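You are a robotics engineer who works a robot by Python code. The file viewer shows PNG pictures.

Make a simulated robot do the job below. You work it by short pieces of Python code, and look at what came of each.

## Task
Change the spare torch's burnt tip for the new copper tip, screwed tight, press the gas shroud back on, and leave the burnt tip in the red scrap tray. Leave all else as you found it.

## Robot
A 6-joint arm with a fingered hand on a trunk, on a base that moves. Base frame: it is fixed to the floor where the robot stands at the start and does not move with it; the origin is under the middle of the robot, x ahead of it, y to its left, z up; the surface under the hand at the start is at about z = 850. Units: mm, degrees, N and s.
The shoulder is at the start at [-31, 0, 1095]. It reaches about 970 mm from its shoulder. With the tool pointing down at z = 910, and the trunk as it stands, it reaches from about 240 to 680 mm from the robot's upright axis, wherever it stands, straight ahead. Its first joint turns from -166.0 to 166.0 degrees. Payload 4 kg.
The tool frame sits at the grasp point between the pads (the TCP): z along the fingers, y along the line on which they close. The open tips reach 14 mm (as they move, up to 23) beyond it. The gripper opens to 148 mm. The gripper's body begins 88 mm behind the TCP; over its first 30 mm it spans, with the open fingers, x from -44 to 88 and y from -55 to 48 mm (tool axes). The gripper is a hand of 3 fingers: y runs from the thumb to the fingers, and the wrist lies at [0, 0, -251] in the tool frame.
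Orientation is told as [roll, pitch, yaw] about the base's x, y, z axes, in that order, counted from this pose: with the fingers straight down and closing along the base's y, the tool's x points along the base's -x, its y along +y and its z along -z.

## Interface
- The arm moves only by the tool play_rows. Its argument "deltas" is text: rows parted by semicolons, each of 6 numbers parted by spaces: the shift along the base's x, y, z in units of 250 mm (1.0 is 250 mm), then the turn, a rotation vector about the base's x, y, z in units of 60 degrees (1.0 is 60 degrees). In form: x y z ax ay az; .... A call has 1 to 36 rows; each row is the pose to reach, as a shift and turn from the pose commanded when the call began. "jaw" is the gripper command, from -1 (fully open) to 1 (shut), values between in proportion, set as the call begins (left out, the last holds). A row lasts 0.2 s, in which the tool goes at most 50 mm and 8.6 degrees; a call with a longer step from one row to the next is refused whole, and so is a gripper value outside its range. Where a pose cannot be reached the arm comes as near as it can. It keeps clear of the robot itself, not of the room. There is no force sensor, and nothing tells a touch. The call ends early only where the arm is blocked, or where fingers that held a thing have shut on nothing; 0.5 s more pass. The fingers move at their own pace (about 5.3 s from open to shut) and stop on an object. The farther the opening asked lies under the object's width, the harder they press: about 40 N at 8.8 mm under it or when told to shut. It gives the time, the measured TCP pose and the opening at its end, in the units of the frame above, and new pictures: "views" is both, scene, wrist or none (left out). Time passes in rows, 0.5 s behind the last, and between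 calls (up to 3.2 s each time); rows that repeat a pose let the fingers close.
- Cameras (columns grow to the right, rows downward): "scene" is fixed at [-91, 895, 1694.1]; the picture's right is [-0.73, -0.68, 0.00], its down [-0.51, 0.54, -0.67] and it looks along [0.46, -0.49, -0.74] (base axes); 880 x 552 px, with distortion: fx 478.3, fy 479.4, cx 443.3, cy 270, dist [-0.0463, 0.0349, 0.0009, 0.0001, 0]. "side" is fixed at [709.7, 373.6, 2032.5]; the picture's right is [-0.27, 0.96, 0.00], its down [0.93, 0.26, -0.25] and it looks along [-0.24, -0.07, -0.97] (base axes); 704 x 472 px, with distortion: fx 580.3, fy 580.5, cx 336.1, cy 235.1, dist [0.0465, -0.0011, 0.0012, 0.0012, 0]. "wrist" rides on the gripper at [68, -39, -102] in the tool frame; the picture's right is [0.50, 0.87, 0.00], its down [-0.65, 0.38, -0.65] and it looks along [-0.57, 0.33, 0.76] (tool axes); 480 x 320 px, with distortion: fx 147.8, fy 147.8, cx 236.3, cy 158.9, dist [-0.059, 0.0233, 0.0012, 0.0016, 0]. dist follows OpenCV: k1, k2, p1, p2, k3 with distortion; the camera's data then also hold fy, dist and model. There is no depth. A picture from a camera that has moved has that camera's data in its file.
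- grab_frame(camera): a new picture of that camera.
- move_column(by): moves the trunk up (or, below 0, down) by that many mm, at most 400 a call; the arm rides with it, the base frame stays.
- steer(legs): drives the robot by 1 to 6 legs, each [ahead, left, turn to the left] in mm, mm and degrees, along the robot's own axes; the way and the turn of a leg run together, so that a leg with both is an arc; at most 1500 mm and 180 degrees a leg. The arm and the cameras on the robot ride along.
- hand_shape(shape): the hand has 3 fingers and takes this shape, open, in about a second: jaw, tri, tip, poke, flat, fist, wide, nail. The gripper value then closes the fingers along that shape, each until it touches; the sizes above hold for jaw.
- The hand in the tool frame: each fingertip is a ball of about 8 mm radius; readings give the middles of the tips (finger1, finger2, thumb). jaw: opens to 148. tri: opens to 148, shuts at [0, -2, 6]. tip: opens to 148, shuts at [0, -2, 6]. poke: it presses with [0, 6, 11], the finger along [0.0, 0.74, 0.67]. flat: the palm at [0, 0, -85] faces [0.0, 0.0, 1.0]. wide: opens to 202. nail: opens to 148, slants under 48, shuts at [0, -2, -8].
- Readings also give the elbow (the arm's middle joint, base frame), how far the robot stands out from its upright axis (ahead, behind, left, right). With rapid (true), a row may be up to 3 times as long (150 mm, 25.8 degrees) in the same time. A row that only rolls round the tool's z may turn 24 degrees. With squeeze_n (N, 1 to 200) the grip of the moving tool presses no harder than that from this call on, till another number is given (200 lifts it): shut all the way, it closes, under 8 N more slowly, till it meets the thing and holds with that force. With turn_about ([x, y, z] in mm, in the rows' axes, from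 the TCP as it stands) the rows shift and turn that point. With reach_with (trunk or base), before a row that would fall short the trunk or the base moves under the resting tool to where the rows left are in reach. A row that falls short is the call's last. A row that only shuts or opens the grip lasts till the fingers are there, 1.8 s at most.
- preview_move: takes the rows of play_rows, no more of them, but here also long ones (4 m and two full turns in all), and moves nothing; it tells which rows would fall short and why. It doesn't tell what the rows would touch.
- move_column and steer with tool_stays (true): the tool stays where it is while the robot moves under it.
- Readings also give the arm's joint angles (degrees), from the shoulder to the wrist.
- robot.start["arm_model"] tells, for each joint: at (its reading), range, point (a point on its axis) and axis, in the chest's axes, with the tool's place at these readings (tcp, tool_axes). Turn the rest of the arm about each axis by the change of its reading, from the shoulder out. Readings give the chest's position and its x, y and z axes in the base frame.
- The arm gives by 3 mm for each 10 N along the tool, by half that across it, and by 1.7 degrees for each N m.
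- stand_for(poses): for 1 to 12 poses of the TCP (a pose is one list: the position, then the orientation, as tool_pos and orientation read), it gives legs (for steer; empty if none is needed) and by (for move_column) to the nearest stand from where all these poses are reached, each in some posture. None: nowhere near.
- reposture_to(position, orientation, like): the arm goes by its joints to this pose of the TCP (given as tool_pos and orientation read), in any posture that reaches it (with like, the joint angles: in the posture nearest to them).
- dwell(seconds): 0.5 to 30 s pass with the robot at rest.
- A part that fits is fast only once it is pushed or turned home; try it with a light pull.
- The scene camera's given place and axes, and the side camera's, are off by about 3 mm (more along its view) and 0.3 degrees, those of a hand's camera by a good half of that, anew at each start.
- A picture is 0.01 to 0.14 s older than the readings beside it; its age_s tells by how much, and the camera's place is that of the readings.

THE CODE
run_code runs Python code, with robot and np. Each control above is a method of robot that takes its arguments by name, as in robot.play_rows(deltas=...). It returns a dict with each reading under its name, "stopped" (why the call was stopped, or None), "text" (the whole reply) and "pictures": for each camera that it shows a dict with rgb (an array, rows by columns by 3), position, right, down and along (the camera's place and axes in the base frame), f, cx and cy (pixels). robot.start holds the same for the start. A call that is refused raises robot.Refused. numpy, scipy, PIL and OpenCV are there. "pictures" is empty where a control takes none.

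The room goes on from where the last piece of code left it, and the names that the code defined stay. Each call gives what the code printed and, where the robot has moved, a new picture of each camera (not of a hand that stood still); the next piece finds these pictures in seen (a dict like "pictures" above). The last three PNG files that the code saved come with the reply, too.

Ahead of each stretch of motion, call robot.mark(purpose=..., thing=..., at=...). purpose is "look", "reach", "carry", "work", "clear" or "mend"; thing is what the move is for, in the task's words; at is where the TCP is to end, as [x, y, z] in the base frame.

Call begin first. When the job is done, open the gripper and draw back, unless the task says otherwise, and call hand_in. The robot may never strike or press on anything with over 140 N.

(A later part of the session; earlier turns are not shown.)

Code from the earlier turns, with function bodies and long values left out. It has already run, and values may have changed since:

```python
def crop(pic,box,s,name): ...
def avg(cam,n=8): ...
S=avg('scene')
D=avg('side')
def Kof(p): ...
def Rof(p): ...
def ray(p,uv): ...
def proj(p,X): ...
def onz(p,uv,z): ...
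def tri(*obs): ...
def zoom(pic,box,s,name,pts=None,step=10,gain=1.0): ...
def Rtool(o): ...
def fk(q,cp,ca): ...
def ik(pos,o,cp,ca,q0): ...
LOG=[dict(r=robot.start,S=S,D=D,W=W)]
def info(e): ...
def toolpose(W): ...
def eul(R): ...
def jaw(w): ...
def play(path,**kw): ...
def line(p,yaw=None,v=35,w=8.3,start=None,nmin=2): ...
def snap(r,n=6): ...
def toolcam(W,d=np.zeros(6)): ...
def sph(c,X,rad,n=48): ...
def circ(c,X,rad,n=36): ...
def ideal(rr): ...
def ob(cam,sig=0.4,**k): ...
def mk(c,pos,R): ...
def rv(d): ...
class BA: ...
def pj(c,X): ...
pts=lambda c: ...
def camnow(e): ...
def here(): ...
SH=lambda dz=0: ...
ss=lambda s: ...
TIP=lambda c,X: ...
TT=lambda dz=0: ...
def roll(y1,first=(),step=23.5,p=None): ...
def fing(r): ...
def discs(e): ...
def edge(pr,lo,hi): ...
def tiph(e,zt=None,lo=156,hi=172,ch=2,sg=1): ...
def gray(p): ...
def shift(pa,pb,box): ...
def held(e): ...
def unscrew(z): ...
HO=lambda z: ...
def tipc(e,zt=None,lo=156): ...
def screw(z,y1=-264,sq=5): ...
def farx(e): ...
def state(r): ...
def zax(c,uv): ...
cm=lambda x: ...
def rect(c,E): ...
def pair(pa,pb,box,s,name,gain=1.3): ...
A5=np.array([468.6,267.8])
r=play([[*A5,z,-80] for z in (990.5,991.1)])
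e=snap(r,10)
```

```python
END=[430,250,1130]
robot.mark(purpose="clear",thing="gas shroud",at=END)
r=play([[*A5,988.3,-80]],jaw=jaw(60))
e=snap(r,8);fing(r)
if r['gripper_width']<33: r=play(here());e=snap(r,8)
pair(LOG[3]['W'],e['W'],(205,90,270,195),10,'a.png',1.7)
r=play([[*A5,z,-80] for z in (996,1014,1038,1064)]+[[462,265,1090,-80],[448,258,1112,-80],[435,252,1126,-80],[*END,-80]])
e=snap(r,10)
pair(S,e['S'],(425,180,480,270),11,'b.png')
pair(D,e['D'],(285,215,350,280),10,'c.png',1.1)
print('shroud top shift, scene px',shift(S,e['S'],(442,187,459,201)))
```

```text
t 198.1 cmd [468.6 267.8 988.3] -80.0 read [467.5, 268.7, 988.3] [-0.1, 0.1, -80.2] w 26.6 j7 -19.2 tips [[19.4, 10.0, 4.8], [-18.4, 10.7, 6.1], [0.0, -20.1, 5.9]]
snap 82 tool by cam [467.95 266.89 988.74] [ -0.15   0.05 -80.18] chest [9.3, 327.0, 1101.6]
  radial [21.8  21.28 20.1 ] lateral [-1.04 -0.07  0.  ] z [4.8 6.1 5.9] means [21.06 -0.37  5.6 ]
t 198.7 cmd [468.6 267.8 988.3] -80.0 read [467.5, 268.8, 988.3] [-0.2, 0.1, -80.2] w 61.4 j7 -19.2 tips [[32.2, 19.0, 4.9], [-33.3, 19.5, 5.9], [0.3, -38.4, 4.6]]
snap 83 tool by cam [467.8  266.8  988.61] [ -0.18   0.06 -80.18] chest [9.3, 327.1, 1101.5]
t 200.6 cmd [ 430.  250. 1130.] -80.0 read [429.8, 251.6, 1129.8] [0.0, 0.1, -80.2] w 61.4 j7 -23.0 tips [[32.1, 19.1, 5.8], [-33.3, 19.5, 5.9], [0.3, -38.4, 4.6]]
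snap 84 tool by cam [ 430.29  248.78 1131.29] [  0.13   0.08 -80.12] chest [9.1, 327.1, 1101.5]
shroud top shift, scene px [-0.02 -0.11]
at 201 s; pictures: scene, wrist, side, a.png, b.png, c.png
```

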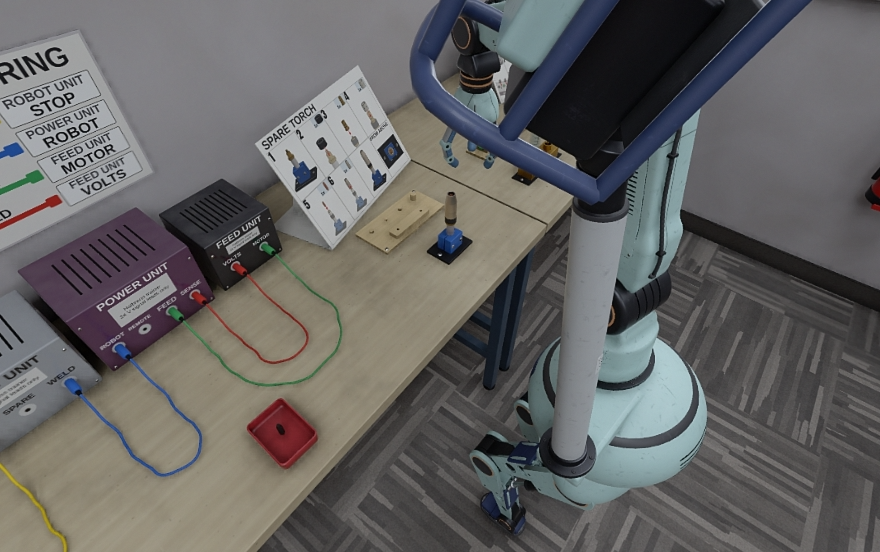

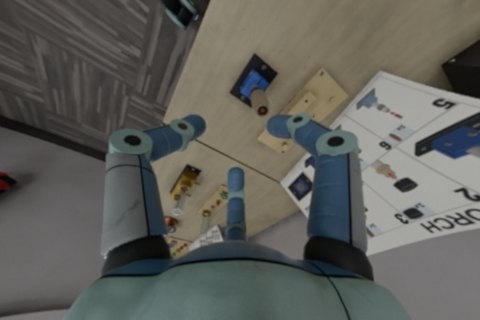

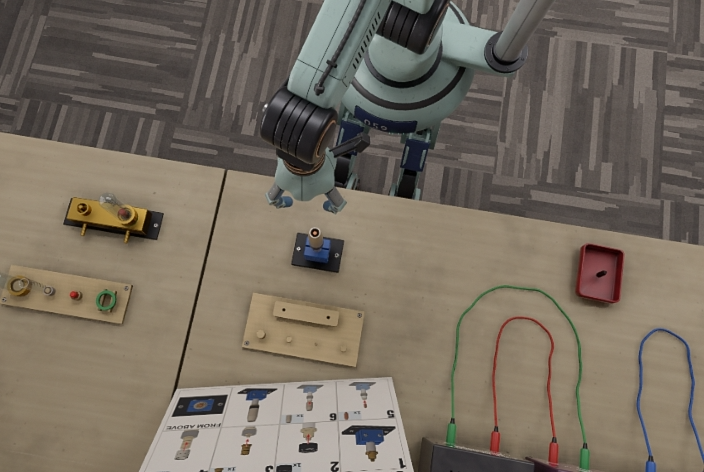

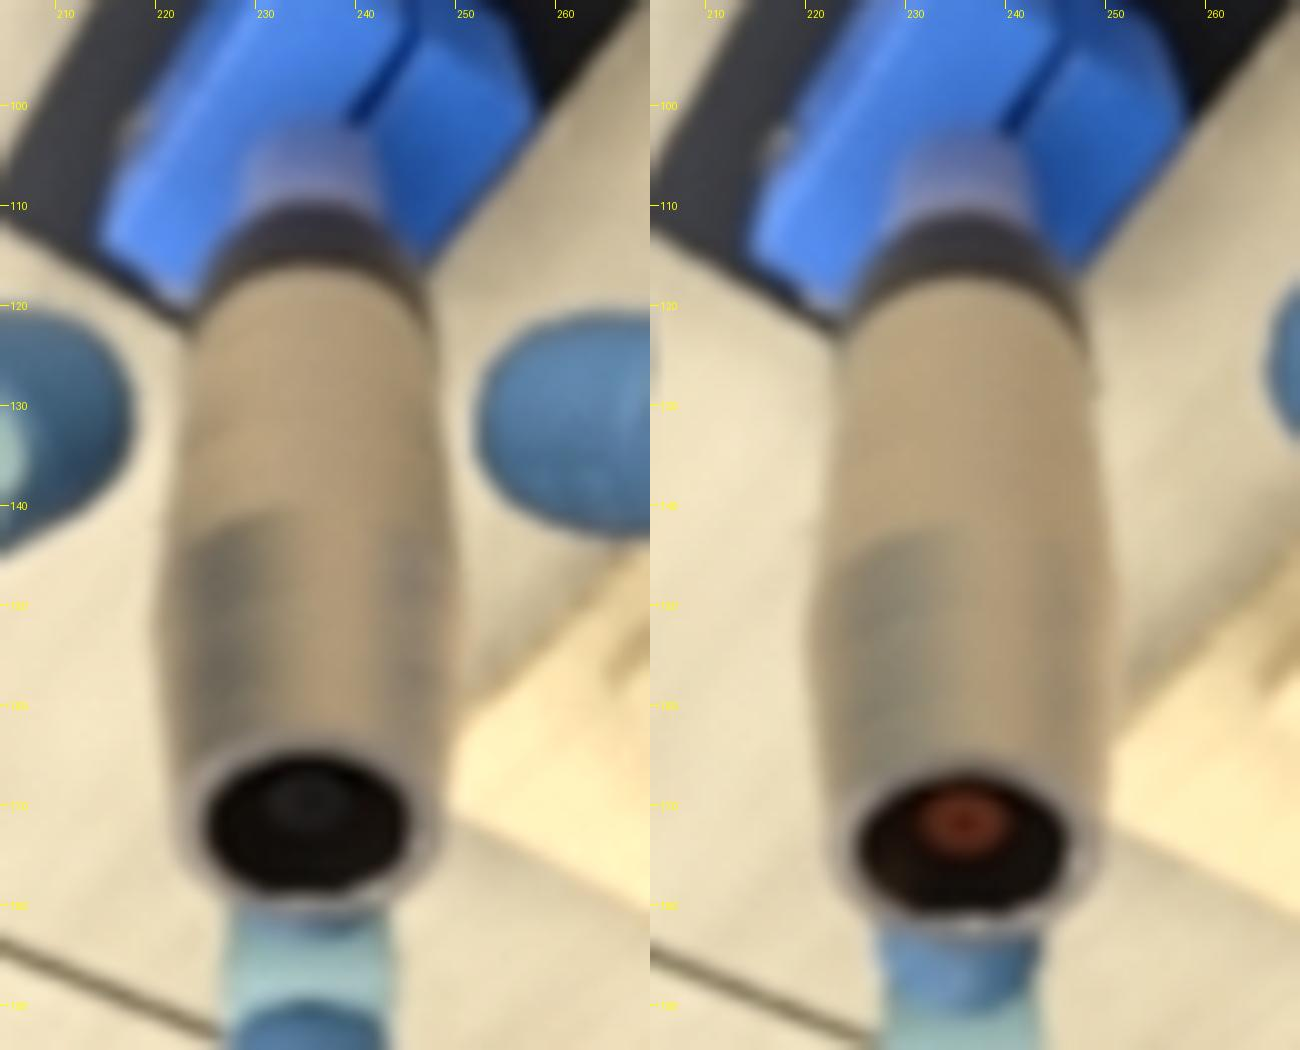

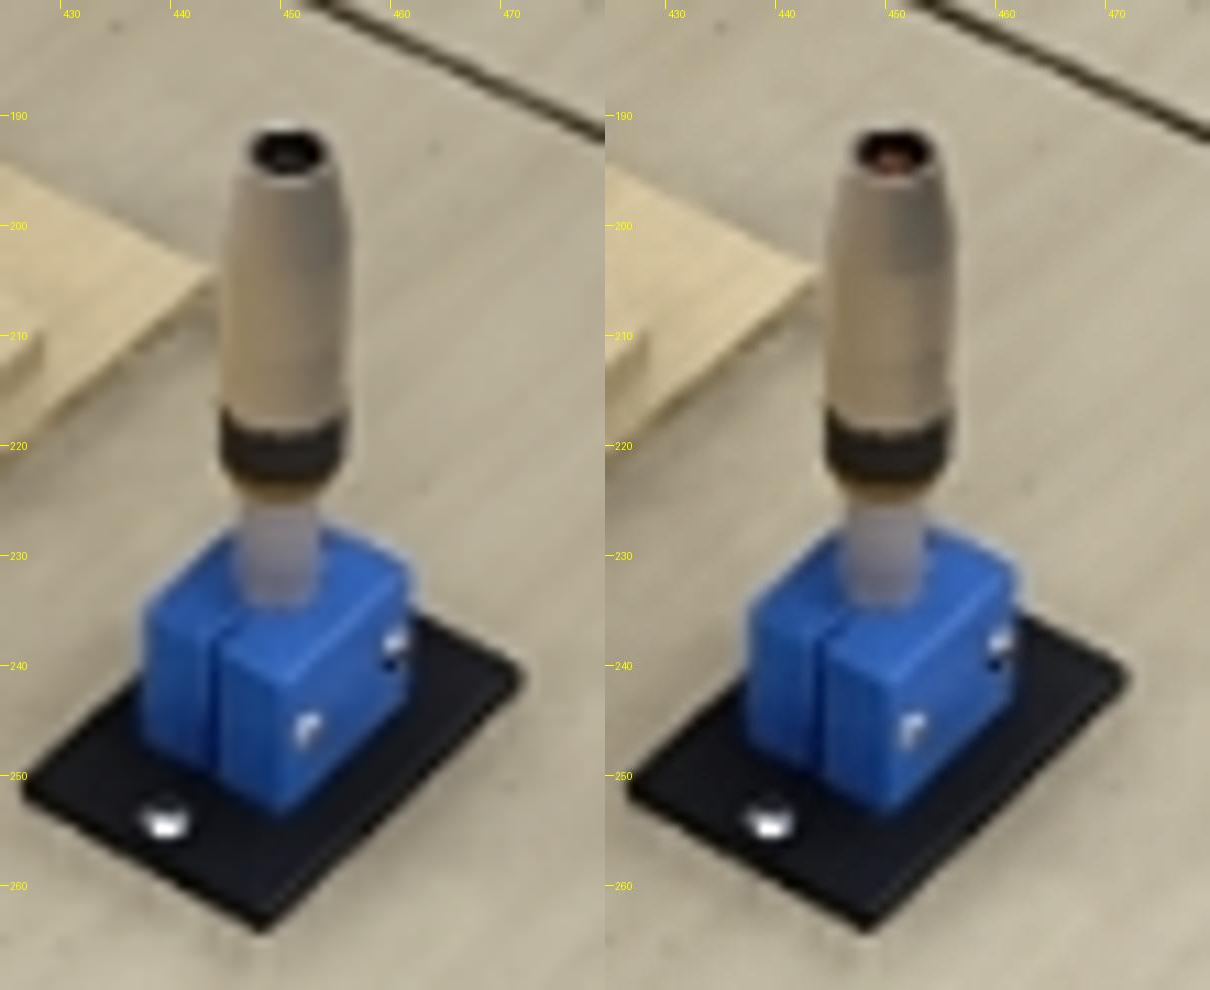

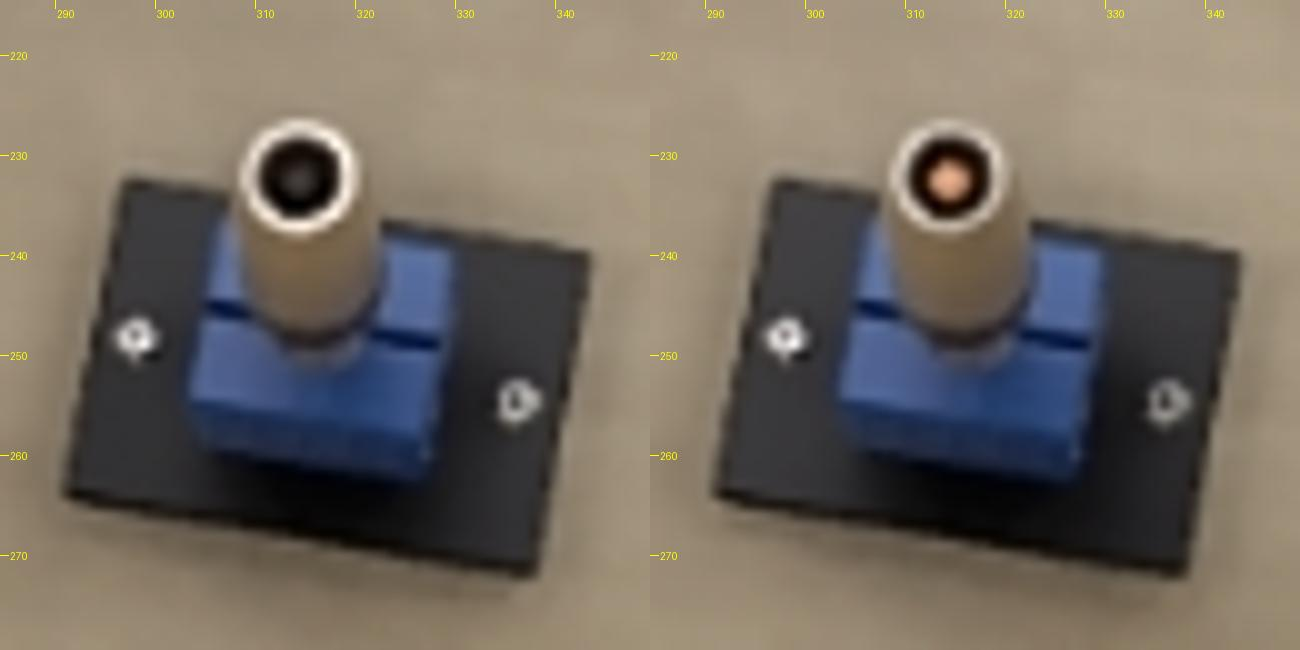

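Request:
hand_in()

```text
Handed in.
```

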